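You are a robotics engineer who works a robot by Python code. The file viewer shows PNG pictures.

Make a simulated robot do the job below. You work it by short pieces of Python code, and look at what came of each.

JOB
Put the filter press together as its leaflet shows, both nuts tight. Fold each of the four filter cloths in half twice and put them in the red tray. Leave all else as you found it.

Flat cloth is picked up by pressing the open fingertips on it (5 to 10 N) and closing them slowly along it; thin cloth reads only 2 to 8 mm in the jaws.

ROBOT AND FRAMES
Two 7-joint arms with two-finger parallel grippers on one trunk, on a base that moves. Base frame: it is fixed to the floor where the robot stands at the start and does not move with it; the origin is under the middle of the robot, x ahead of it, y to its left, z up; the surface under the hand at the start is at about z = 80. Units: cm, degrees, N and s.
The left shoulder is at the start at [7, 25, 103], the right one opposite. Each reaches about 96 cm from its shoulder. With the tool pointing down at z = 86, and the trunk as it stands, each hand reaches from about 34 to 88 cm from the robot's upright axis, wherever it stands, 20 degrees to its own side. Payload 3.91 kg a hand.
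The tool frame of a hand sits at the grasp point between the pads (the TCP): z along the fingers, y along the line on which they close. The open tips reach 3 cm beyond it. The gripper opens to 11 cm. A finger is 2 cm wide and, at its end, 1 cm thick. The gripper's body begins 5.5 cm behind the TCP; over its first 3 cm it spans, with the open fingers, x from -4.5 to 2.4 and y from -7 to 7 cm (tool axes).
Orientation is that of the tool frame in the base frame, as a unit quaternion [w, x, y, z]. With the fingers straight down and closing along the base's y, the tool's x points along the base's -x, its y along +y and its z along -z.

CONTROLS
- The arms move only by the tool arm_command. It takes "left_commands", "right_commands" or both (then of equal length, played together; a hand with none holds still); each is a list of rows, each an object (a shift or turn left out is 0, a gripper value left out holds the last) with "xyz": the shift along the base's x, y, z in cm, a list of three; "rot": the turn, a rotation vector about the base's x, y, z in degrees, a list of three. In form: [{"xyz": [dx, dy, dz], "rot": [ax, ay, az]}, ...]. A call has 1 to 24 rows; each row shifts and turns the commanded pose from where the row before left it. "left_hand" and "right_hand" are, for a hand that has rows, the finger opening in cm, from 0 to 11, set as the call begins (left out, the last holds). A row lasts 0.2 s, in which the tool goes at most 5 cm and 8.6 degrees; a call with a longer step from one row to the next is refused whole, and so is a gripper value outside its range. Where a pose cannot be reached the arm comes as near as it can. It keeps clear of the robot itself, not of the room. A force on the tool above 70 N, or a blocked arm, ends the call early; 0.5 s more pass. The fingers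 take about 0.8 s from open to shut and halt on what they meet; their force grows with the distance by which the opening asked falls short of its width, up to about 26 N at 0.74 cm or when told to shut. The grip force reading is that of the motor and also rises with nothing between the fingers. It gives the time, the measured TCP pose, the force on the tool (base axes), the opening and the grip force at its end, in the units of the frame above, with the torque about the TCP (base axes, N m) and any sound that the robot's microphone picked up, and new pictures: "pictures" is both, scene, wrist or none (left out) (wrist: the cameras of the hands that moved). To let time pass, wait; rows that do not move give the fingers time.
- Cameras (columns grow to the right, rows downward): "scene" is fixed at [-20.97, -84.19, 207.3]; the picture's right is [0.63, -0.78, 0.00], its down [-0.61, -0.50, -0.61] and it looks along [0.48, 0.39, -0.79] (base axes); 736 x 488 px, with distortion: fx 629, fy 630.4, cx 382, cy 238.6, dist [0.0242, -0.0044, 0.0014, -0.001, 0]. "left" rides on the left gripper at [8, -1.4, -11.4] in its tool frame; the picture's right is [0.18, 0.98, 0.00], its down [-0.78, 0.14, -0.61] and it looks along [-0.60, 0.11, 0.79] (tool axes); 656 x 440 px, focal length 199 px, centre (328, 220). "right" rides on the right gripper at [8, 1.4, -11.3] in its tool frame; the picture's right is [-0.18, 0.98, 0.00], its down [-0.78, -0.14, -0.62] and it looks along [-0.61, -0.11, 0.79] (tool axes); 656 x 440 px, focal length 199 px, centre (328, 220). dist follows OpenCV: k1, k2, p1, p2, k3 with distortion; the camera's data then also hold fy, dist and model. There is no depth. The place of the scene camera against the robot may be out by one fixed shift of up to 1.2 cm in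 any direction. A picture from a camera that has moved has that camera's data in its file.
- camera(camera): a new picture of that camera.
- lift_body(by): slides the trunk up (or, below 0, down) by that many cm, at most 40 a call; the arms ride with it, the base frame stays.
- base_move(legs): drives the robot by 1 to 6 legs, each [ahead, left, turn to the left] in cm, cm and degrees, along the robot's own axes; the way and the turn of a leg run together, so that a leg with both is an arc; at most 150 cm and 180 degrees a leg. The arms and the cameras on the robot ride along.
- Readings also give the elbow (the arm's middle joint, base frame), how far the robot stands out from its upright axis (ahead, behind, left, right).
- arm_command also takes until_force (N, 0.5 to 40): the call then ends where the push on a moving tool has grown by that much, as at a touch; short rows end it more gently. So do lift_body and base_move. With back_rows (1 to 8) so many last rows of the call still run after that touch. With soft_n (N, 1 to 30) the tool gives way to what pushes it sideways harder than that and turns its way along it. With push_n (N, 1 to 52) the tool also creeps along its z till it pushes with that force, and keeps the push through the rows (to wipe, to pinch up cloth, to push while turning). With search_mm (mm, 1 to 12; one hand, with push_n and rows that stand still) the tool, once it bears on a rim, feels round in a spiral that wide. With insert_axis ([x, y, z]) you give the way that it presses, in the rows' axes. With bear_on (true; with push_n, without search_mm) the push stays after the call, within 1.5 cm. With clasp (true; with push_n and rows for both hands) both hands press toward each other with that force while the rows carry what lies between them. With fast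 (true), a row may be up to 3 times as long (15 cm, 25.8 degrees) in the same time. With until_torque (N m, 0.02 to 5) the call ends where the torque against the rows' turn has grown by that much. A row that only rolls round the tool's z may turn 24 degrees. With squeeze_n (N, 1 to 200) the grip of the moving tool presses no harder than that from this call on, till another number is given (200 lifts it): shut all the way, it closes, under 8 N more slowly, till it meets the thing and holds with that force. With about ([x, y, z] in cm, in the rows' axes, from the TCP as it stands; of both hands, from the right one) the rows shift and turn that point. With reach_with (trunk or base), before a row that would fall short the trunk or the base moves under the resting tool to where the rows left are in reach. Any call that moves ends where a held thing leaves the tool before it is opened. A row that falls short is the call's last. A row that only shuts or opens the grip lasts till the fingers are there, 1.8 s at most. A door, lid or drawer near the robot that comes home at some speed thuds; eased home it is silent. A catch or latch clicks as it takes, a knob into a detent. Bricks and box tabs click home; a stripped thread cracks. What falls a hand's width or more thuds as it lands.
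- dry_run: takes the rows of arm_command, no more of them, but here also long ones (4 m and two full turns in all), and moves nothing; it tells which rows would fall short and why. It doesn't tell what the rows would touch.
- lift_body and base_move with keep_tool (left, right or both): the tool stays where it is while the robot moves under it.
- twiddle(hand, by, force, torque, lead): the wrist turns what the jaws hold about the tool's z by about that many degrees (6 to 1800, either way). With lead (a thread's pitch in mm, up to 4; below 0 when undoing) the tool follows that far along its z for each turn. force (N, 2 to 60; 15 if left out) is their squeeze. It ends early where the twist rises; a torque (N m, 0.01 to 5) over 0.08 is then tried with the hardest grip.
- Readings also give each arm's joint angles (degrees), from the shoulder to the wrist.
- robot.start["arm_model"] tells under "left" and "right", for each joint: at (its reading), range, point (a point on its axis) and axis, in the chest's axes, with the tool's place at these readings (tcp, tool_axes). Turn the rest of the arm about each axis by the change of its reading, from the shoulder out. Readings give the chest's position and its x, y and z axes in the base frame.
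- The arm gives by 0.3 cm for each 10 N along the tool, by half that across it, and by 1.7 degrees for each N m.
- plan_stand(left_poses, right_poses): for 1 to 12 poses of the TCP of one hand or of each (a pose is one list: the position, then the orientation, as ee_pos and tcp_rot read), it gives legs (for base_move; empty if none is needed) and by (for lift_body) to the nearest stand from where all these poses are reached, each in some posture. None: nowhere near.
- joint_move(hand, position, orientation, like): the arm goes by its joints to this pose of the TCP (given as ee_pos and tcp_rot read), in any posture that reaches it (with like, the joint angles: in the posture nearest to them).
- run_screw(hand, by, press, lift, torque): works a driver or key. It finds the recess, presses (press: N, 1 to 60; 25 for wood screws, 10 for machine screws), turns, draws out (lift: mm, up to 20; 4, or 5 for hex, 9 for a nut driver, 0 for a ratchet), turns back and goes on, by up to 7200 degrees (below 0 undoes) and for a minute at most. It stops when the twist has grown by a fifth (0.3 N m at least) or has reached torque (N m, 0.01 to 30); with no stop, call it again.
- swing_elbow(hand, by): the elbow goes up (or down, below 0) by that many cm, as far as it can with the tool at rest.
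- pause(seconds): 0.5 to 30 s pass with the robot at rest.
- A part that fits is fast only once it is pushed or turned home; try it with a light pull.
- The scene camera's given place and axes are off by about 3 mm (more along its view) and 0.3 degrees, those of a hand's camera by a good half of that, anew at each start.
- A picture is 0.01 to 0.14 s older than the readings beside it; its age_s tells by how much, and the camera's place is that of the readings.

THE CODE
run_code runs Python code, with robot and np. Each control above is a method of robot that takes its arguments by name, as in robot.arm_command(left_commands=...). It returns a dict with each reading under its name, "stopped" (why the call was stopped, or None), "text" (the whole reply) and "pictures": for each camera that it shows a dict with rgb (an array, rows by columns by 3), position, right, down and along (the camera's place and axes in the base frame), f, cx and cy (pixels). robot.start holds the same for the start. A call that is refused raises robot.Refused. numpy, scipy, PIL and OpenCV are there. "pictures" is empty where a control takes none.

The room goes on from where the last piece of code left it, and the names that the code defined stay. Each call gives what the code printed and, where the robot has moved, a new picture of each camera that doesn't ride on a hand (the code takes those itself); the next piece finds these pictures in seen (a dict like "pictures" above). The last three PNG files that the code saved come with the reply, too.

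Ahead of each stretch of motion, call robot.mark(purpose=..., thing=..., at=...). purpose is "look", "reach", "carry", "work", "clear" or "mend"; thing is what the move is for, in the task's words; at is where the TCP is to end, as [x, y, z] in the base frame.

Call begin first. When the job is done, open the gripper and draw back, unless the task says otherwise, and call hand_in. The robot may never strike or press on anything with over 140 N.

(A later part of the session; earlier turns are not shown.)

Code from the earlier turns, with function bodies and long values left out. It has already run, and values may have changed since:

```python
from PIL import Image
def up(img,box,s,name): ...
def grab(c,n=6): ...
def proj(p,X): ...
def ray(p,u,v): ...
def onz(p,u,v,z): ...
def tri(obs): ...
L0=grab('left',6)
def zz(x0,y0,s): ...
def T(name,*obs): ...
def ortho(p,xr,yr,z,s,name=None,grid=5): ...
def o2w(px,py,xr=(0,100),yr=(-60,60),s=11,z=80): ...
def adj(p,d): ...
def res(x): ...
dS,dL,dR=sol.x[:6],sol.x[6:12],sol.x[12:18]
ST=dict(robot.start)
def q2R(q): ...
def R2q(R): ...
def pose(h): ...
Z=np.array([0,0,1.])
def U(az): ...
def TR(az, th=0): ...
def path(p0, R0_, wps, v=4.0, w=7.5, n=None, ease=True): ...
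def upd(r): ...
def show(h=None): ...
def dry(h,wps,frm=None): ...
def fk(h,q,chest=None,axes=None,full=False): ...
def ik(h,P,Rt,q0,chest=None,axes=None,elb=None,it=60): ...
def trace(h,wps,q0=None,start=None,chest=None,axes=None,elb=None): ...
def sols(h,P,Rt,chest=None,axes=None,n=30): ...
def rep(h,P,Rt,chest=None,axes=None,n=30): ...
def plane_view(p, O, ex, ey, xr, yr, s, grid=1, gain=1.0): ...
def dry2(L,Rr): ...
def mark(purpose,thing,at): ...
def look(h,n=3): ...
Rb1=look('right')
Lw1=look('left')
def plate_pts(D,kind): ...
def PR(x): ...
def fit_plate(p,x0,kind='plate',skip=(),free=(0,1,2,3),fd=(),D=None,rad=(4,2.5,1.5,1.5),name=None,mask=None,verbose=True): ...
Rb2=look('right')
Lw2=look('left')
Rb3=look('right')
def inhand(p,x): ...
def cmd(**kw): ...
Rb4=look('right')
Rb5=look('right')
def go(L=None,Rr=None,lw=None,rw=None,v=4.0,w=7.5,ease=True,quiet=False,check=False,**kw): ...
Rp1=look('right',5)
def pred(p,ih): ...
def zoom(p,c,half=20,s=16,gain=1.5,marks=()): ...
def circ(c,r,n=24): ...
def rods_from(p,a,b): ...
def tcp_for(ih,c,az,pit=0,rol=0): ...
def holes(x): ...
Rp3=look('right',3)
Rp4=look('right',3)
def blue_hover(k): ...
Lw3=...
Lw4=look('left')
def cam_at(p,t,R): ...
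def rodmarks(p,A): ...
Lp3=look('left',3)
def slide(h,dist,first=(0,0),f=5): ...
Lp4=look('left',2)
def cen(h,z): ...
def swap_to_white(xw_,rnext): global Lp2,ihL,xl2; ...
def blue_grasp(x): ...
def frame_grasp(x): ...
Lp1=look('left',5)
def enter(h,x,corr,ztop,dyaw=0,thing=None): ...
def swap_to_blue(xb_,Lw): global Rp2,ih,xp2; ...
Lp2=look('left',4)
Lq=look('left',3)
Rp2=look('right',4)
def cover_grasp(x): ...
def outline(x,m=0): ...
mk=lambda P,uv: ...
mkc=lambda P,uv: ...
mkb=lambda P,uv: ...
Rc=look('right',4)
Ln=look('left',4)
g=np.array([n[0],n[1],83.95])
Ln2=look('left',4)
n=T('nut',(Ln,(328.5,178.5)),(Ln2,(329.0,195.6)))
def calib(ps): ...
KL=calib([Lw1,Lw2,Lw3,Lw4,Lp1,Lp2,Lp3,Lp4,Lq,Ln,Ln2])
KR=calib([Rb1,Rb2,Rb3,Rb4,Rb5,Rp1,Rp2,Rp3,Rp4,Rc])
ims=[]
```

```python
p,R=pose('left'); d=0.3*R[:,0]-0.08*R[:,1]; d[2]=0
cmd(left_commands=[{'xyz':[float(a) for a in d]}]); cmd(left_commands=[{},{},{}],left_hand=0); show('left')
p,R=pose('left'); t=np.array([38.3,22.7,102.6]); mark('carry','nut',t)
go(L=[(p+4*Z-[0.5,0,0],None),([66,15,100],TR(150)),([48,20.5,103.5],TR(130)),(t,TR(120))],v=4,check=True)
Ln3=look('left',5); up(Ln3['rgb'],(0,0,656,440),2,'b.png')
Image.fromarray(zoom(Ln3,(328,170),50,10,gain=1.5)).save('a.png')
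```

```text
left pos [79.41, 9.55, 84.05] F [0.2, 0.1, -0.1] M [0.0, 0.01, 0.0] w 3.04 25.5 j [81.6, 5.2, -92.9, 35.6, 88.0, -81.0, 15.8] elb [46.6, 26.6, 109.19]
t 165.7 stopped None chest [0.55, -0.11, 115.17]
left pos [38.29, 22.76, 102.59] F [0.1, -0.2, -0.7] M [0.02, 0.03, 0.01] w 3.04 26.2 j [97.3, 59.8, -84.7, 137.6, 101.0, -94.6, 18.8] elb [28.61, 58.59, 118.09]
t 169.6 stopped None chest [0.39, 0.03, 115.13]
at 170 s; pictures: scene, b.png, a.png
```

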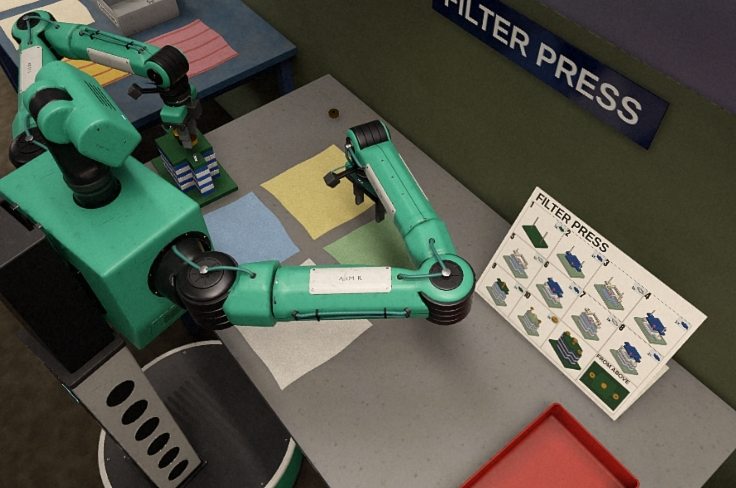

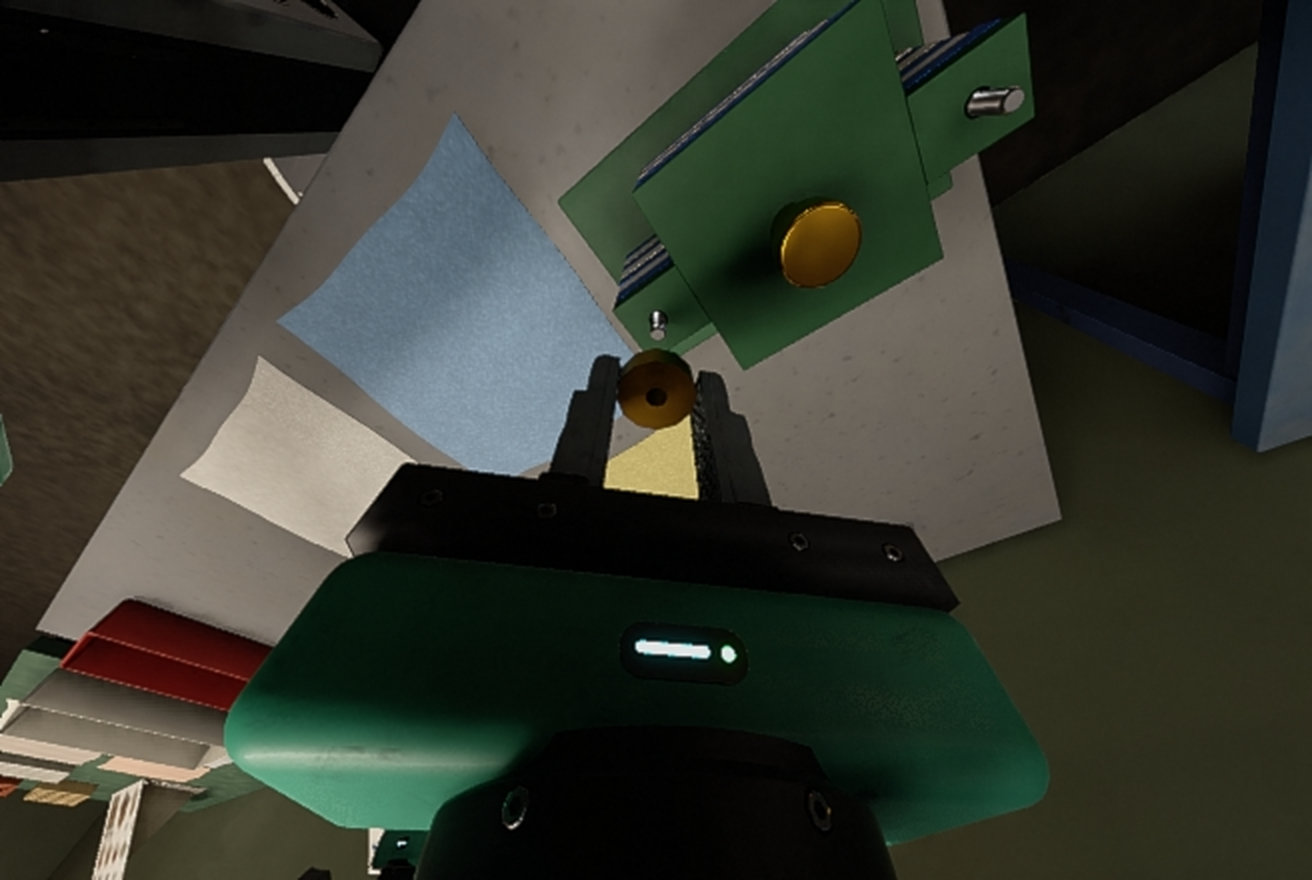

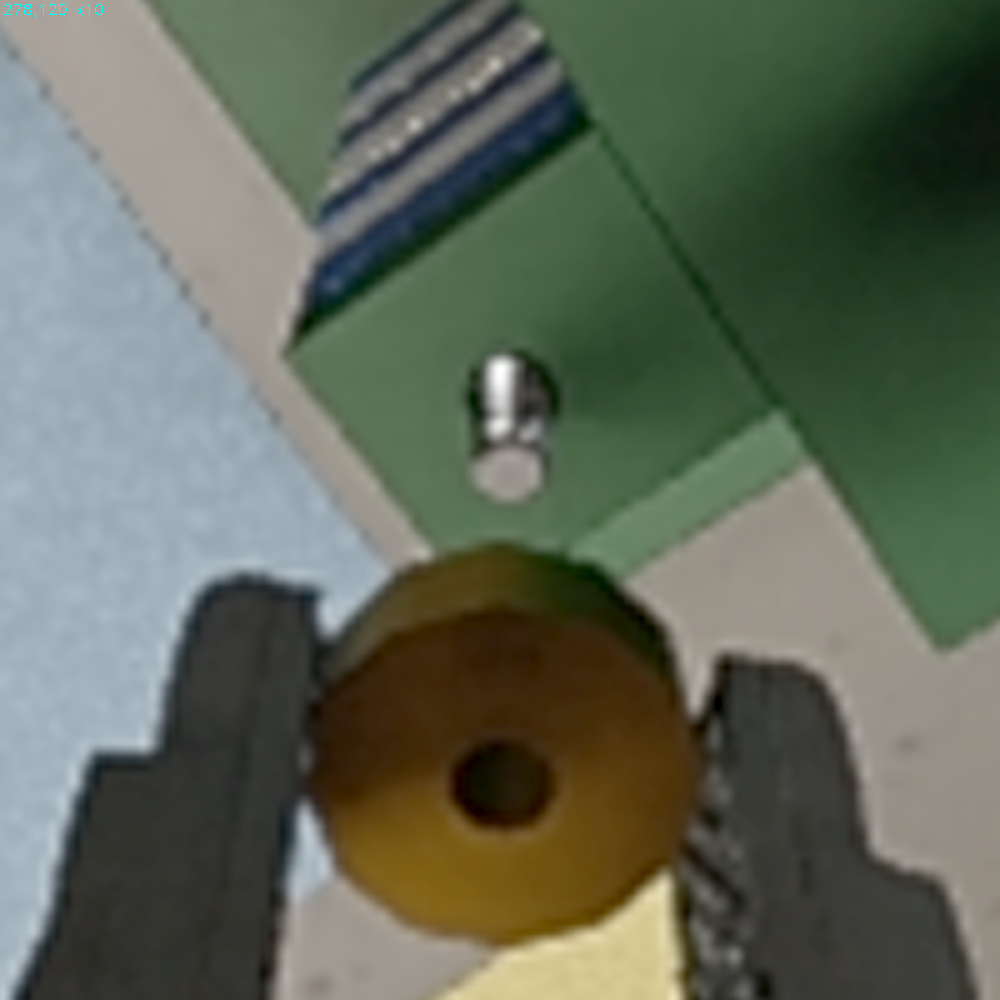

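```python
Image.fromarray(zoom(Ln3,(503,50),20,20,gain=1.5)).save('a.png')
A_,B_,az_=rods_from(Ln3,(328.8,167.2),(507.0,49.9))
xq,_=fit_plate(Ln3,[40.3,30.2,93.1,75.6,0,0],skip=('hole',),rad=(3,2,1.5),name='b.png'); print(holes(xq))
tp=Ln3['tcp'];R=Ln3['R']
for zt in(1.8,1.9,2.0):
    n=onz(Ln3,328.3,198.5,tp[2]-zt); print('nut',R.T@(n-tp), 'rod-nut',A_-n)
print(R)
```

```text
[38.29  22.721 95.195] [42.195 37.721 95.195] 75.40581948617674
pose [40.27 30.22 93.16 75.62  0.    0.  ] {} n 119 med 0.11
(array([38.342, 22.714, 93.163]), array([42.191, 37.729, 93.163]))
nut [-0.174 -0.005  1.801] rod-nut [-0.079  0.128 -5.595]
nut [-0.235  0.006  1.901] rod-nut [-0.119  0.176 -5.495]
nut [-0.296  0.017  2.002] rod-nut [-0.16   0.223 -5.395]
[[-0.504  0.864 -0.002]
 [ 0.864  0.504 -0.008]
 [-0.006 -0.006 -1.   ]]
at 170 s; pictures: a.png, b.png
```

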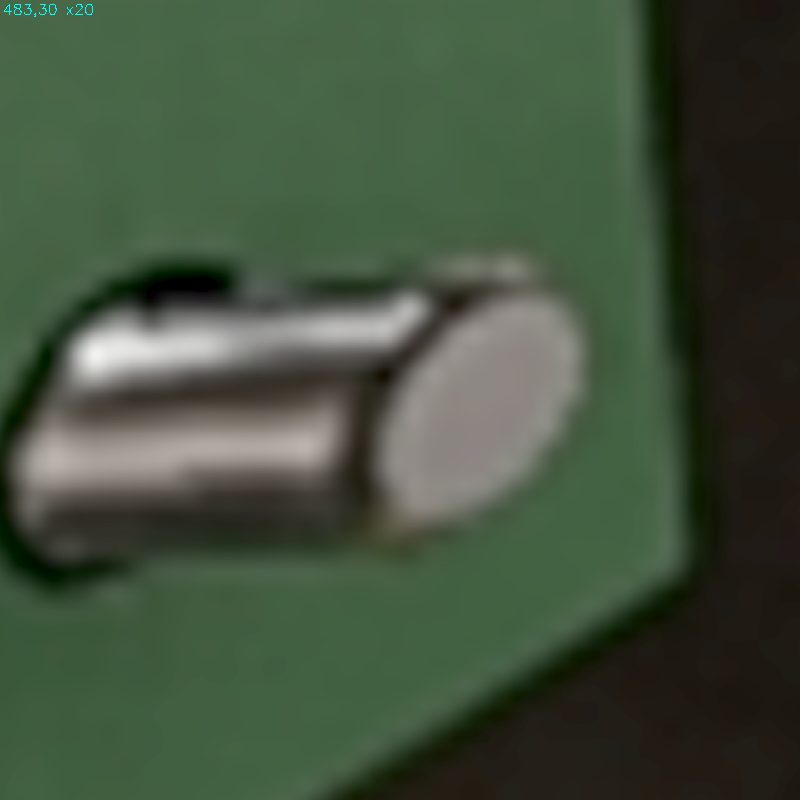

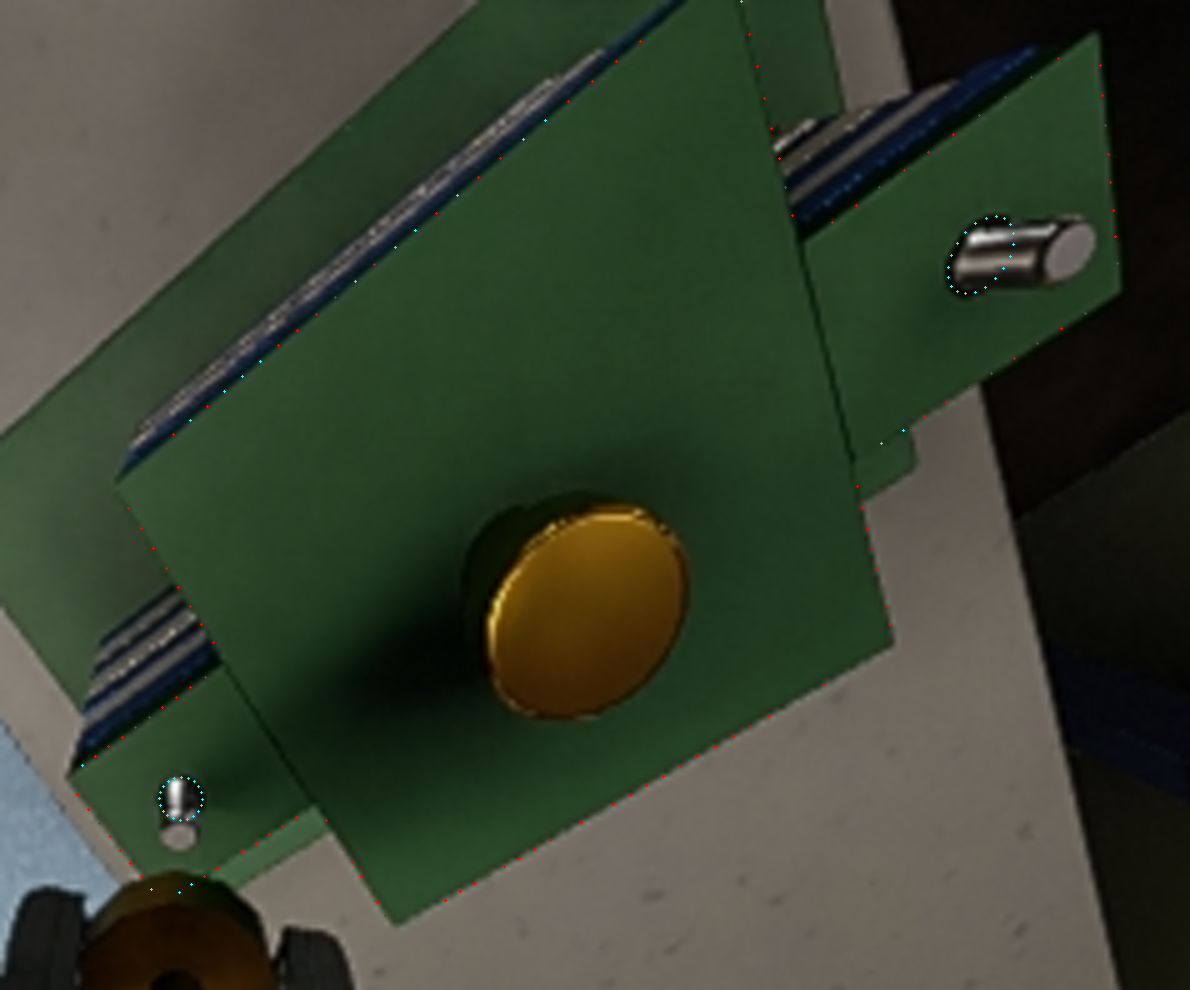

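```python
t=A_+0.22*U(120); t[2]=99.3; mark('carry','nut',t-0.6*Z)
go(L=[(t,TR(120))],v=1.8); print(pose('left')[1][:,2])
d=t-pose('left')[0]
r=cmd(left_commands=[{'xyz':[float(d[0]),float(d[1]),-0.15]}]+[{'xyz':[0,0,-0.12]}]*10,until_force=3); show('left')
Ln4=look('left',4); Image.fromarray(zoom(Ln4,(328,180),40,12,gain=1.6)).save('a.png')
S5=adj(grab('scene',6),dS); Image.fromarray(zoom(S5,(190,150),30,16,gain=1.3)).save('b.png')
```

```text
left pos [38.15, 22.83, 99.33] F [0.2, -0.1, -0.7] M [0.0, 0.03, 0.01] w 3.04 26.1 j [93.4, 60.2, -87.0, 138.9, 95.2, -92.5, 18.6] elb [28.6, 58.7, 116.6]
t 170.6 stopped None chest [0.38, 0.04, 115.13]
[ 0.003 -0.002 -1.   ]
left pos [38.16, 22.96, 98.0] F [0.3, -0.1, -0.8] M [0.0, 0.04, 0.01] w 3.04 25.6 j [91.8, 60.5, -87.9, 139.0, 92.9, -91.6, 18.4] elb [28.41, 58.79, 115.91]
t 173.2 stopped None chest [0.38, 0.03, 115.13]
at 173 s; pictures: scene, a.png, b.png
```

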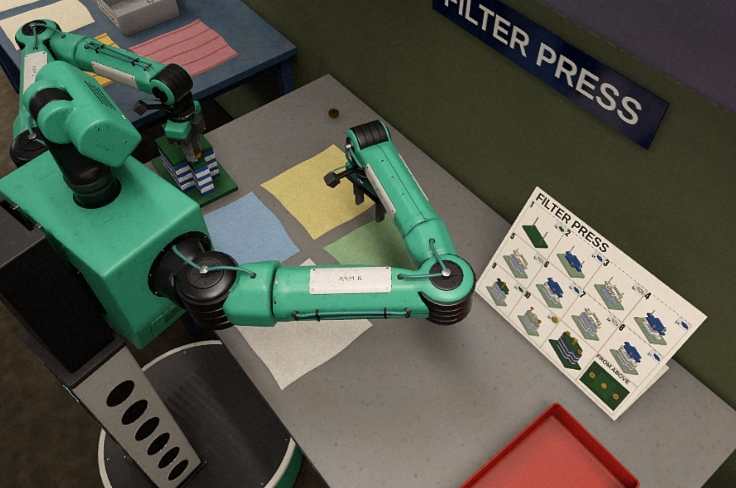

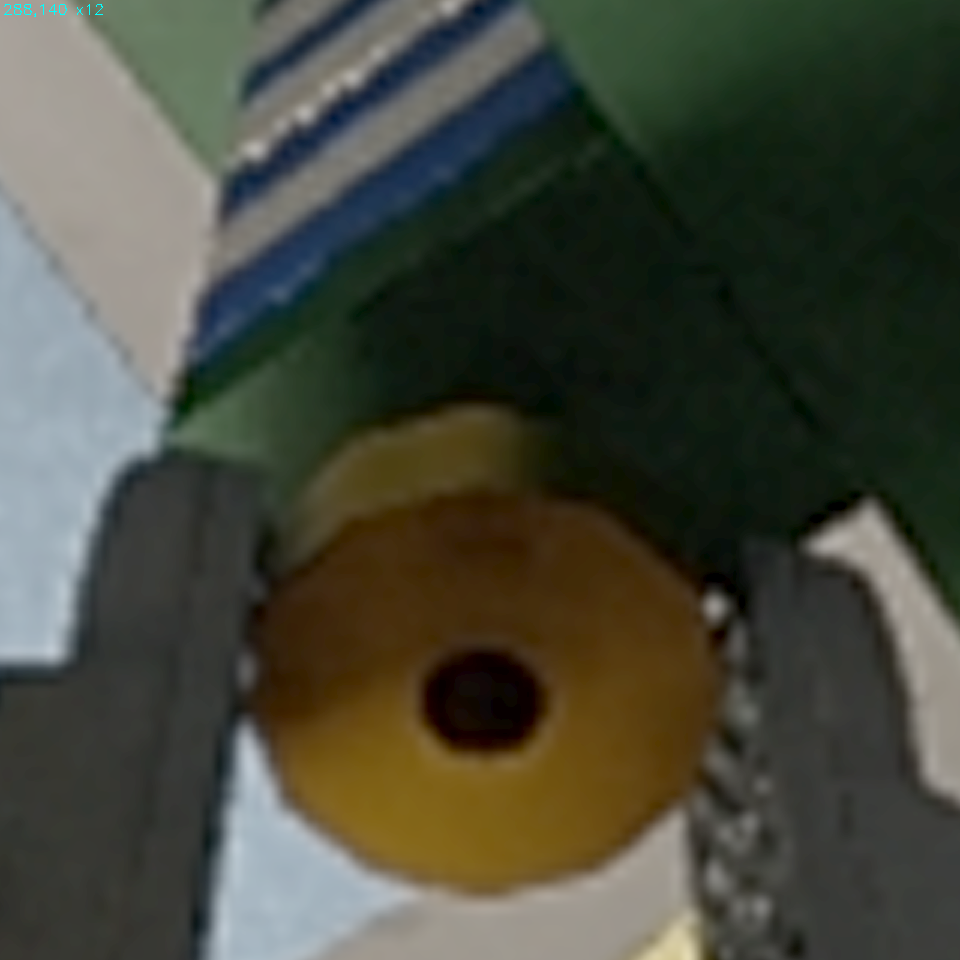

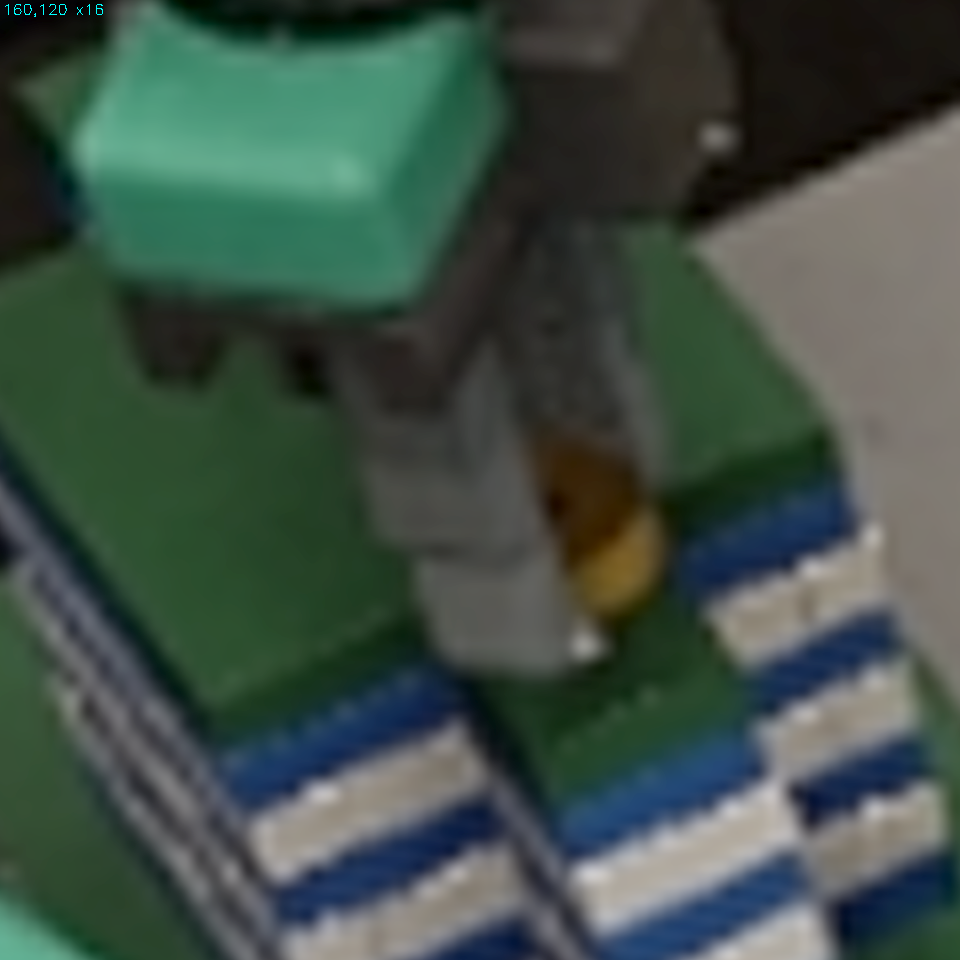

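```python
r=cmd(left_commands=[{'xyz':[0,0,-0.12]}]*10,until_force=3); show('left')
```

```text
["stopped in row 9 (left hand): the force on the tool changed by as much as was asked; the commanded pose now lies on the row's line, as far along as the tool got"]
left pos [38.21, 22.94, 97.15] F [1.6, -0.4, -0.9] M [-0.03, 0.03, 0.03] w 3.04 25.2 j [90.8, 60.5, -88.5, 139.1, 91.5, -91.0, 18.4] elb [28.4, 58.8, 115.51]
t 175.5 stopped stopped in row 9 (left hand): the force on the tool changed by as much as was asked; the commanded pose now lies on the row's line, as far along as the tool got chest [0.41, 0.03, 115.13]
at 175 s; pictures: scene
```

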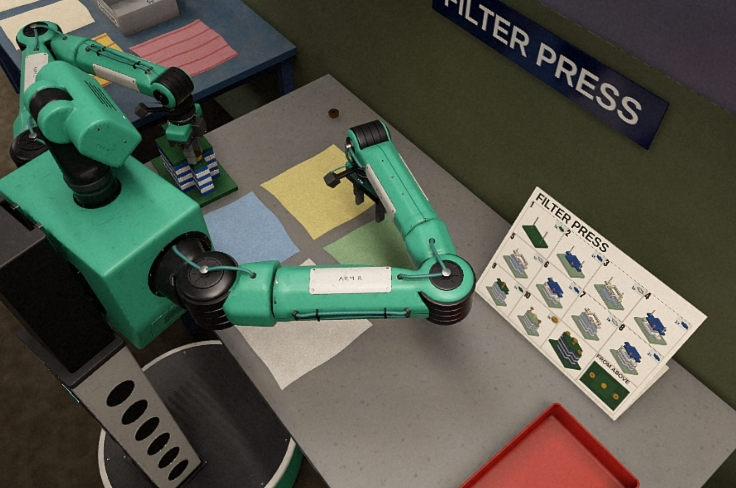

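```python
p,R=pose('left'); mark('work','nut',p-0.4*Z)
r=cmd(left_commands=[{'rot':[0,0,-20]}]*8,push_n=4,until_torque=0.25); show('left'); print(r['text'])
Ln4=look('left',4); Image.fromarray(zoom(Ln4,(328,180),40,12,gain=1.6)).save('a.png')
```

```text
left pos [38.2, 22.99, 97.05] F [-1.3, 0.9, 1.7] M [0.35, -0.11, 0.02] w 2.91 25.7 j [85.7, 60.2, -83.1, 138.8, 90.9, -93.8, -141.6] elb [28.59, 58.7, 113.8]
t 177.5 stopped None chest [0.35, 0.03, 115.13]
t: 177.5
left_ee_pos: [38.2, 22.99, 97.05]
left_tcp_rot: [-0.001, 0.939, -0.343, -0.002]
left_wrist_force: [-1.3, 0.9, 1.7]
left_moment: [0.35, -0.11, 0.02]
left_gripper_width: 2.91
left_gripper_force: 25.7
left_joint angles: [85.7, 60.2, -83.1, 138.8, 90.9, -93.8, -141.6]
left_elbow: [28.59, 58.7, 113.8]
right_ee_pos: [49.97, -23.93, 100.05]
right_tcp_rot: [-0.003, 0.084, 0.996, 0.0]
right_wrist_force: [0.1, 0.2, -0.2]
right_moment: [-0.02, 0.01, 0.01]
right_gripper_width: 6.02
right_gripper_force: 0.0
right_joint angles: [93.9, 54.3, -88.1, 118.4, -85.4, 93.4, -106.1]
right_elbow: [31.91, -56.32, 116.93]
left joints allow a turn about the tool's z of: [30.0, -310.0]
trunk travel left (down, up): [-58.7, 35.3]
robot x, y, heading: [0.13, 0.02, -0.0]
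stands out: [56.0, 29.0, 66.0, 64.0]
chest position: [0.35, 0.03, 115.13]
chest axes: [[1.0, 0.0, -0.003], [0.0, 1.0, 0.0], [0.003, 0.0, 1.0]]
at 178 s; pictures: scene, a.png
```

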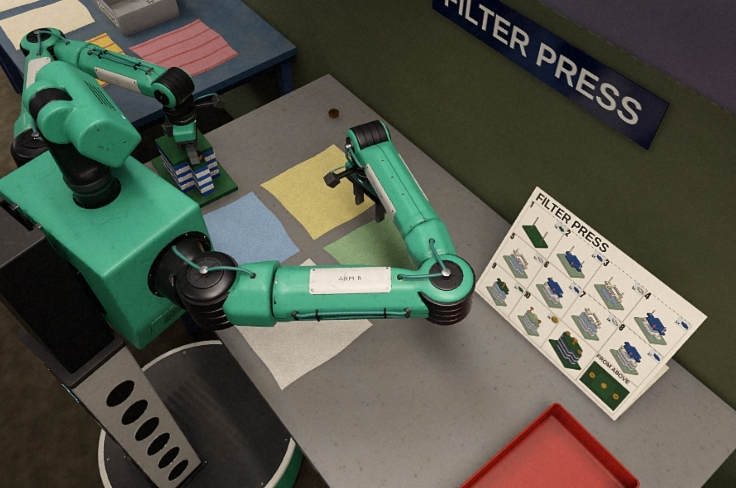

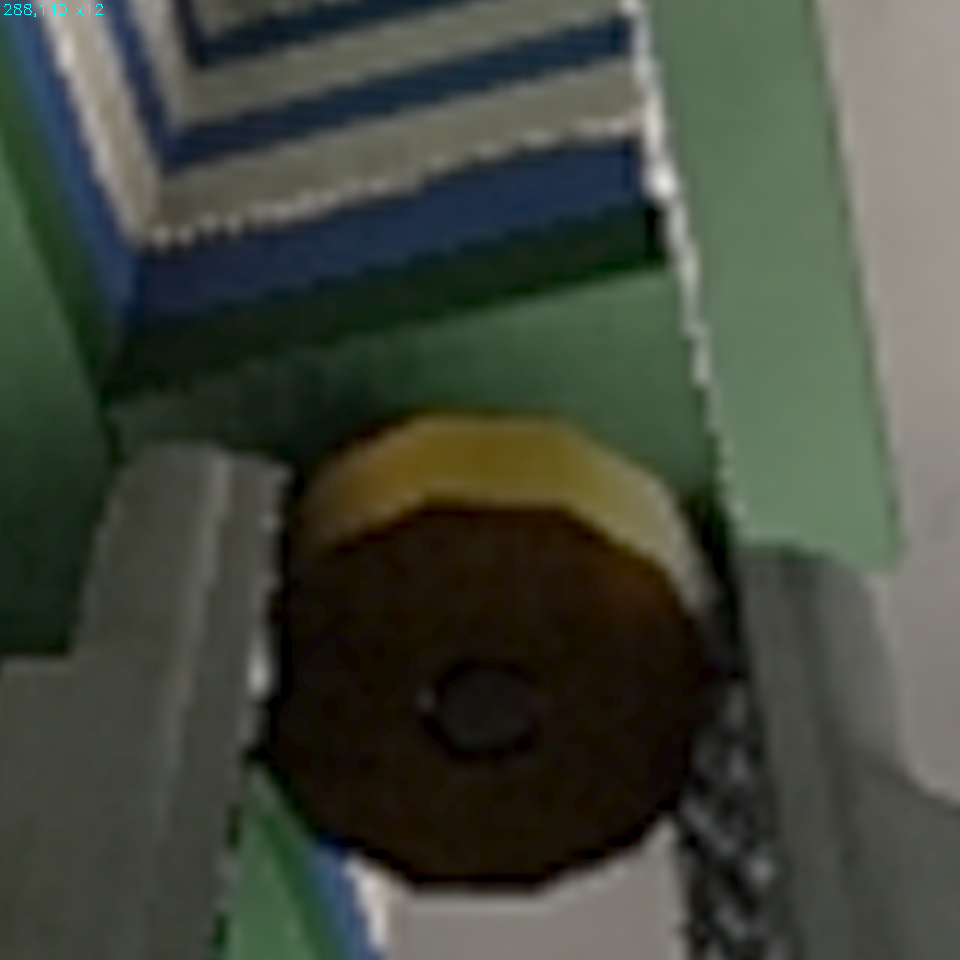

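```python
r=upd(robot.twiddle(hand='left',by=1440,force=15,torque=0.4,lead=1.25)); print(r['text'])
Ln4=look('left',4); Image.fromarray(zoom(Ln4,(328,180),40,12,gain=1.8)).save('a.png')
```

```text
t: 239.4
left_ee_pos: [38.1, 22.95, 96.69]
left_tcp_rot: [0.002, 0.947, 0.321, -0.003]
left_wrist_force: [0.3, -0.1, -0.4]
left_mean force: [0.18, -0.77, -0.61]
left_moment: [-0.01, 0.04, 0.0]
left_gripper_width: 4.54
left_gripper_force: 0.1
left_joint angles: [61.8, 56.0, -57.0, 139.0, 86.5, -107.1, -64.5]
left_elbow: [28.5, 57.19, 104.9]
right_ee_pos: [49.99, -23.94, 100.03]
right_tcp_rot: [-0.003, 0.084, 0.996, 0.0]
right_wrist_force: [-0.2, 0.2, 0.2]
right_mean force: [-0.11, 0.15, 0.09]
right_moment: [-0.03, -0.03, 0.0]
right_gripper_width: 6.02
right_gripper_force: 0.0
right_joint angles: [93.9, 54.4, -88.1, 118.4, -85.4, 93.4, -106.1]
right_elbow: [31.91, -56.32, 116.93]
trunk travel left (down, up): [-58.7, 35.3]
robot x, y, heading: [0.13, 0.02, -0.0]
stands out: [56.0, 29.0, 65.0, 64.0]
chest position: [0.38, 0.03, 115.14]
chest axes: [[1.0, 0.0001, -0.0033], [-0.0001, 1.0, 0.0], [0.0033, 0.0, 1.0]]
fingers rolled: 1322.0
strokes: 10
stopped: it turns too hard, or the strokes slip, at about 0.31 N m
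at 240 s; pictures: scene, a.png
```

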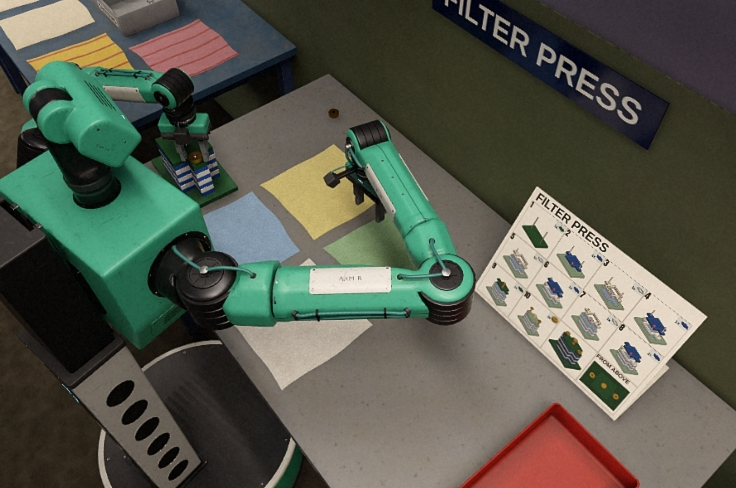

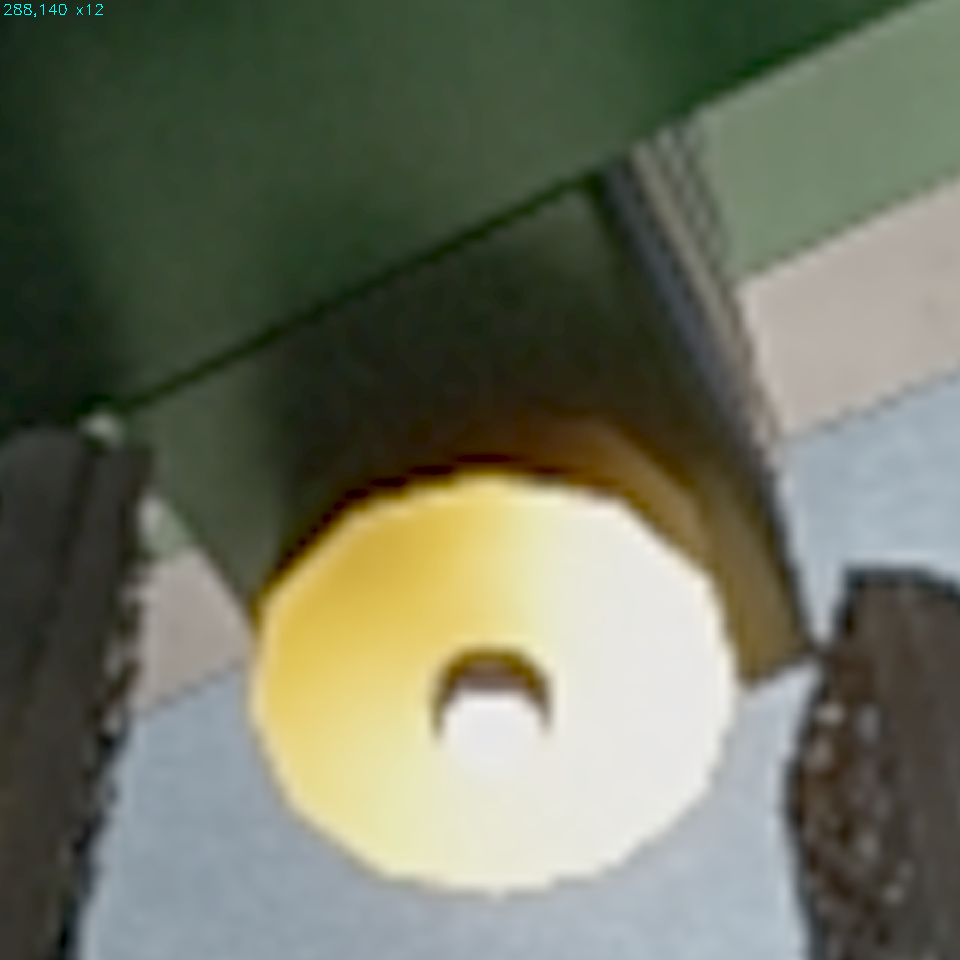

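```python
def nut_angle(p,c,name=None):
    # heading of the 12-gon's corners, from the top face's outline
    im=plane_view(p,c,np.array([0,-1.,0]),np.array([-1.,0,0]),(-2.2,2.2),(-2.2,2.2),120,0,1.6)
    return im
cA=onz(Ln4,329,198.4,94.8); print(cA); i0=nut_angle(Ln4,cA)
mark('work','nut',pose('left')[0])
cmd(left_commands=[{},{},{}],left_hand=0,squeeze_n=200); show('left')
Ln5=look('left',2); i1=nut_angle(Ln5,cA)
r=cmd(left_commands=[{'rot':[0,0,-3]}]*10,until_torque=0.55); show('left')
Ln6=look('left',2); i2=nut_angle(Ln6,cA)
print([round(float(np.degrees(np.arctan2(q['R'][1,0],q['R'][0,0]))),1) for q in(Ln4,Ln5,Ln6)])
Image.fromarray(np.hstack([i0,i1,i2])).save('a.png')
```

```text
[38.063 22.705 94.8  ]
left pos [38.15, 22.96, 96.63] F [-0.3, -2.2, 6.0] M [0.09, 0.17, 0.27] w 3.01 25.5 j [61.7, 56.0, -57.0, 138.9, 86.5, -107.1, -64.2] elb [28.5, 57.19, 104.9]
t 241.1 stopped None chest [0.39, 0.01, 115.13]
left pos [38.14, 22.94, 96.6] F [0.6, -1.5, 1.5] M [-0.11, 0.06, 0.28] w 2.98 24.4 j [68.5, 57.9, -64.7, 138.7, 88.0, -102.7, -93.9] elb [28.51, 57.91, 107.59]
t 243.8 stopped None chest [0.37, -0.01, 115.09]
[37.4, 37.9, 8.0]
at 244 s; pictures: scene, a.png
```

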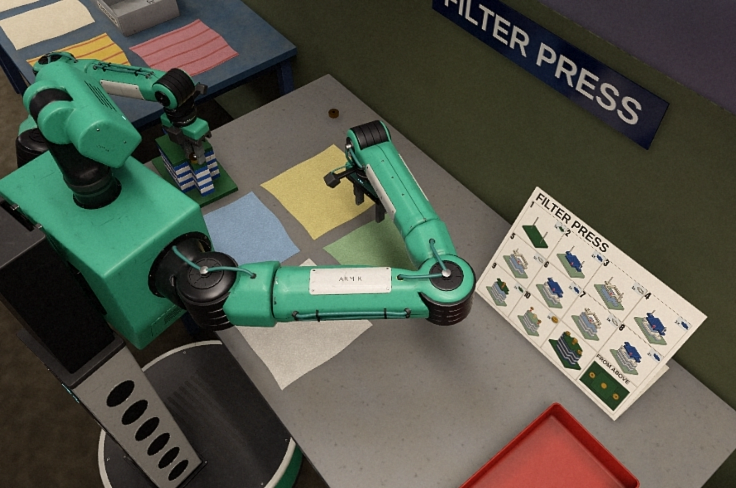

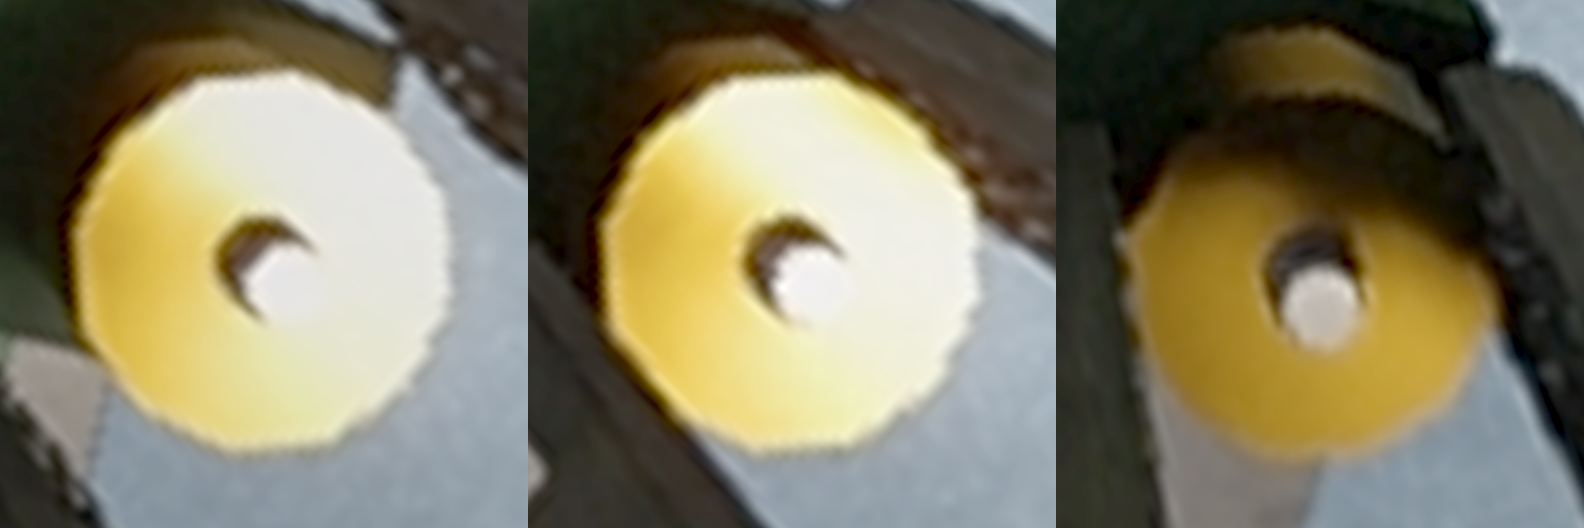

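```python
ims=[i2]
for k in range(3):
    r=cmd(left_commands=[{'rot':[0,0,-2.5]}]*2)
    R=pose('left')[1]; print(round(float(np.degrees(np.arctan2(R[1,0],R[0,0]))),1),ST['left_gripper_width'],ST['left_gripper_force'],ST['left_moment'],ST['left_wrist_force'])
    ims.append(nut_angle(look('left',3),cA))
    if ST['left_moment'][2]>0.7: break
Image.fromarray(np.vstack([np.hstack(ims[:2]),np.hstack(ims[-2:])])).save('a.png')
```

```text
3.2 3.01 25.5 [0.06, 0.01, 0.33] [-0.4, -3.4, -0.2]
-2.2 3.1 25.9 [0.05, 0.0, 0.2] [0.1, -2.9, -5.1]
-7.2 3.17 26.7 [-0.07, 0.09, 0.1] [0.7, -3.5, 3.2]
at 252 s; pictures: scene, a.png
```

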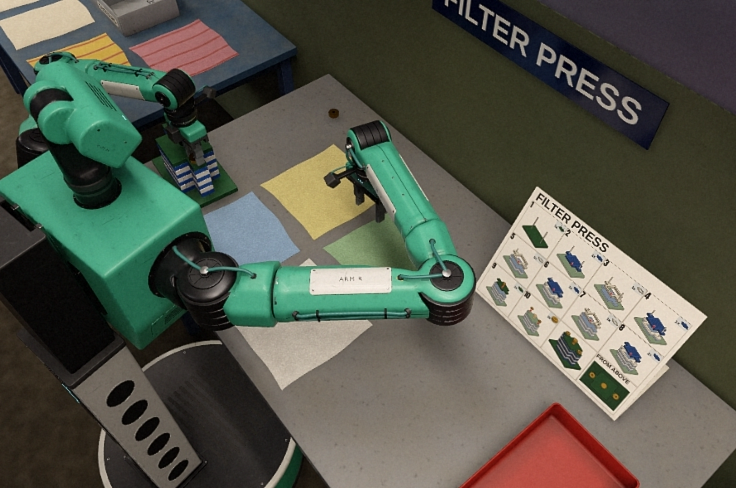

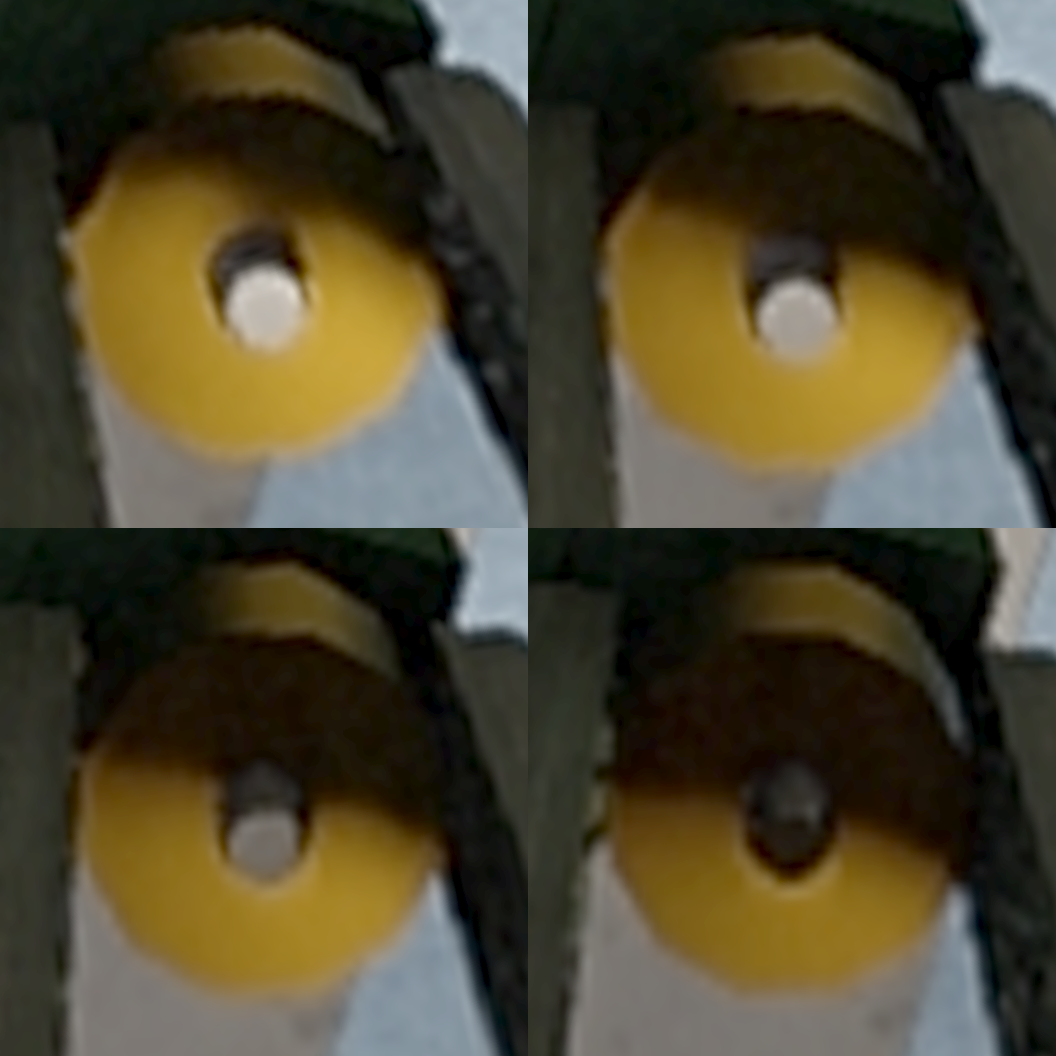

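```python
p,R=pose('left'); mark('clear','nut',p+6*Z)
cmd(left_commands=[{},{}],left_hand=5.0)
mark('reach','nut',[83.6,17.6,88])
go(L=[(p+5.5*Z,TR(5)),([50,21.5,102],TR(60)),([70,18.5,95],TR(130)),([79.4,17.6,88.5],TR(150))],v=4,w=8,check=True)
r=upd(robot.base_move(legs=[[4.2,0,0]])); show(); print(ST['robot x, y, heading'])
Ln=look('left',4)
Image.fromarray(zoom(Ln,(328,175),40,12,gain=1.8)).save('a.png')
S5=adj(grab('scene',6),dS); Image.fromarray(zoom(S5,(190,150),30,16,gain=1.3)).save('b.png')
```

```text
left pos [79.4, 17.6, 88.67] F [0.0, 0.2, -0.2] M [-0.04, 0.0, 0.01] w 5.06 0.0 j [79.4, 15.0, -76.3, 44.5, 75.0, -90.3, -1.7] elb [45.58, 33.5, 108.38]
t 258.0 stopped None chest [0.5, -0.04, 115.14]
left pos [83.64, 17.54, 88.48] F [0.3, -0.2, -0.3] M [-0.02, 0.06, 0.01] w 5.06 0.0 j [79.3, 15.0, -76.3, 44.7, 75.0, -90.3, -1.6] elb [49.69, 33.5, 108.41]
right pos [54.32, -24.02, 99.91] F [-0.3, 0.3, 0.1] M [-0.04, -0.06, -0.01] w 6.02 0.0 j [93.9, 54.4, -88.1, 118.5, -85.3, 93.4, -106.0] elb [35.98, -56.4, 116.89]
t 259.4 stopped None chest [4.77, -0.1, 115.13]
[3.72, 0.27, 0.2]
at 261 s; pictures: scene, a.png, b.png
```

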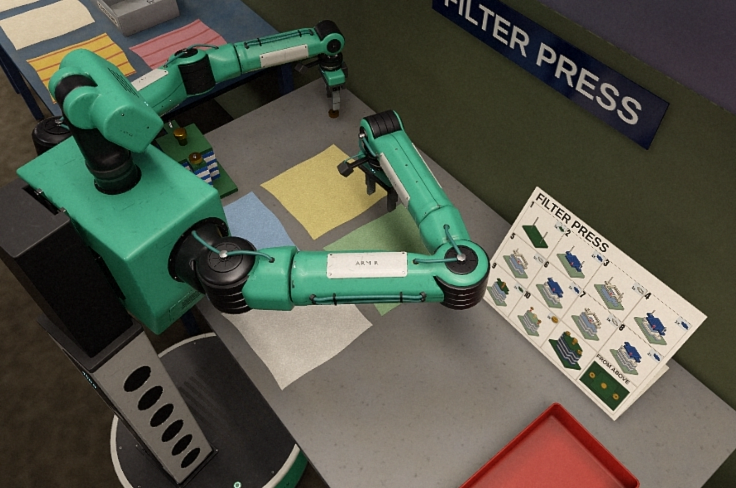

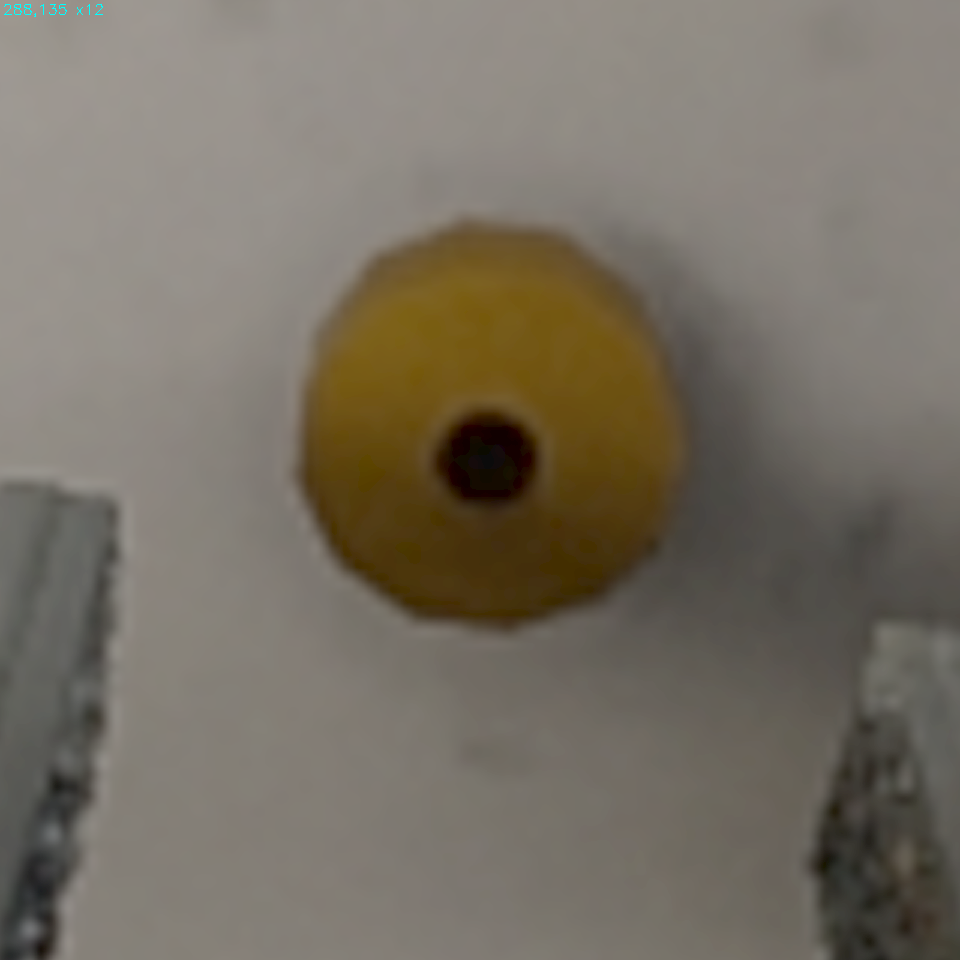

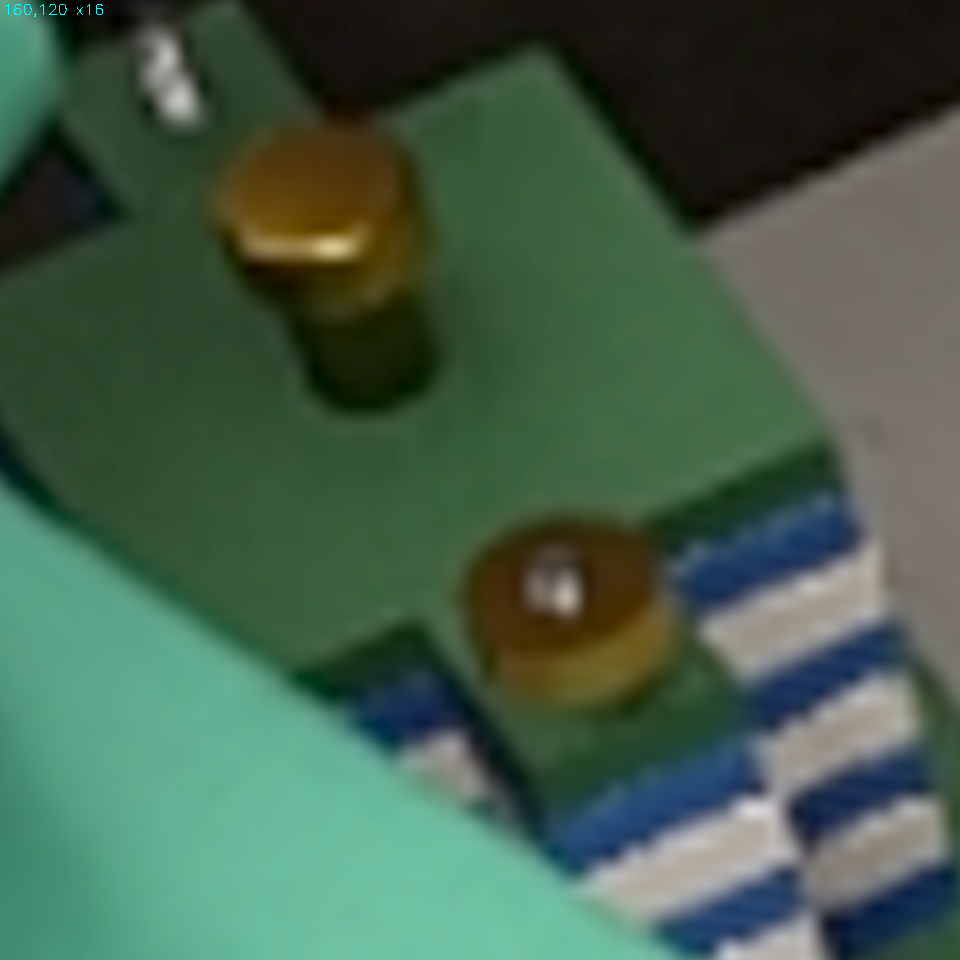

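```python
n=onz(Ln,328.7,173.25,82.15); print(n); Rg=TR(150)
g=n+0.2*Rg[:,0]; g[2]=83.95; mark('reach','nut',g)
go(L=[(g,Rg)],v=2.2,check=True)
Ln2=look('left',3)
def dark_spot(p,c,r=9):
    x0,y0=int(c[0])-r,int(c[1])-r; im=p['rgb'][y0:y0+2*r,x0:x0+2*r].astype(float).sum(2)
    w=np.clip((np.median(im)*0.6+im.min()*0.4)-im,0,None); w=np.minimum(w,w.max()*0.6); yy,xx=np.mgrid[0:2*r,0:2*r]
    return x0+0.5+(w*xx).sum()/w.sum(), y0+0.5+(w*yy).sum()/w.sum()
uv=dark_spot(Ln2,(328,198)); print(uv, dark_spot(Ln3,(328,198)))
n=onz(Ln2,*uv,82.15); d=n+0.2*Ln2['R'][:,0]-Ln2['tcp']; d[2]=84.02-Ln2['tcp'][2]; print(d); assert np.linalg.norm(d)<0.45
cmd(left_commands=[{'xyz':[float(a) for a in d]},{},{},{}],left_hand=0); show('left')
p,R=pose('left'); t=np.array([42.1,37.9,102.4]); mark('carry','nut',t)
go(L=[(p+4*Z-[0.5,0,0],None),([68,25,100],TR(150)),([51,34.5,103.5],TR(160)),(t,TR(165))],v=4,check=True)
Ln3=look('left',5); up(Ln3['rgb'],(0,0,656,440),2,'b.png')
Image.fromarray(zoom(Ln3,(328,170),50,10,gain=1.5)).save('a.png')
```

```text
[83.625 17.531 82.15 ]
left pos [83.32, 17.73, 84.13] F [0.2, 0.0, -0.3] M [-0.03, 0.05, 0.01] w 5.06 0.0 j [75.9, 14.7, -76.4, 43.8, 73.0, -86.5, -2.2] elb [49.19, 33.29, 106.09]
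t 262.9 stopped None chest [4.64, -0.08, 115.13]
(np.float64(327.5346153846154), np.float64(200.04407239819005)) (np.float64(327.6598013438504), np.float64(198.16428780100998))
[ 0.113 -0.114 -0.11 ]
left pos [83.43, 17.6, 84.07] F [-0.1, 0.4, 0.3] M [-0.03, 0.05, 0.01] w 3.04 25.8 j [75.9, 14.2, -76.4, 42.9, 73.0, -86.5, -2.5] elb [49.3, 32.88, 106.1]
t 264.2 stopped None chest [4.63, -0.08, 115.13]
left pos [42.11, 37.97, 102.38] F [0.3, 0.0, -0.9] M [-0.02, 0.03, 0.01] w 3.04 25.8 j [74.9, 84.3, -61.8, 133.9, 98.2, -100.1, 35.1] elb [16.89, 64.59, 114.61]
t 268.4 stopped None chest [4.46, 0.05, 115.1]
at 269 s; pictures: scene, b.png, a.png
```

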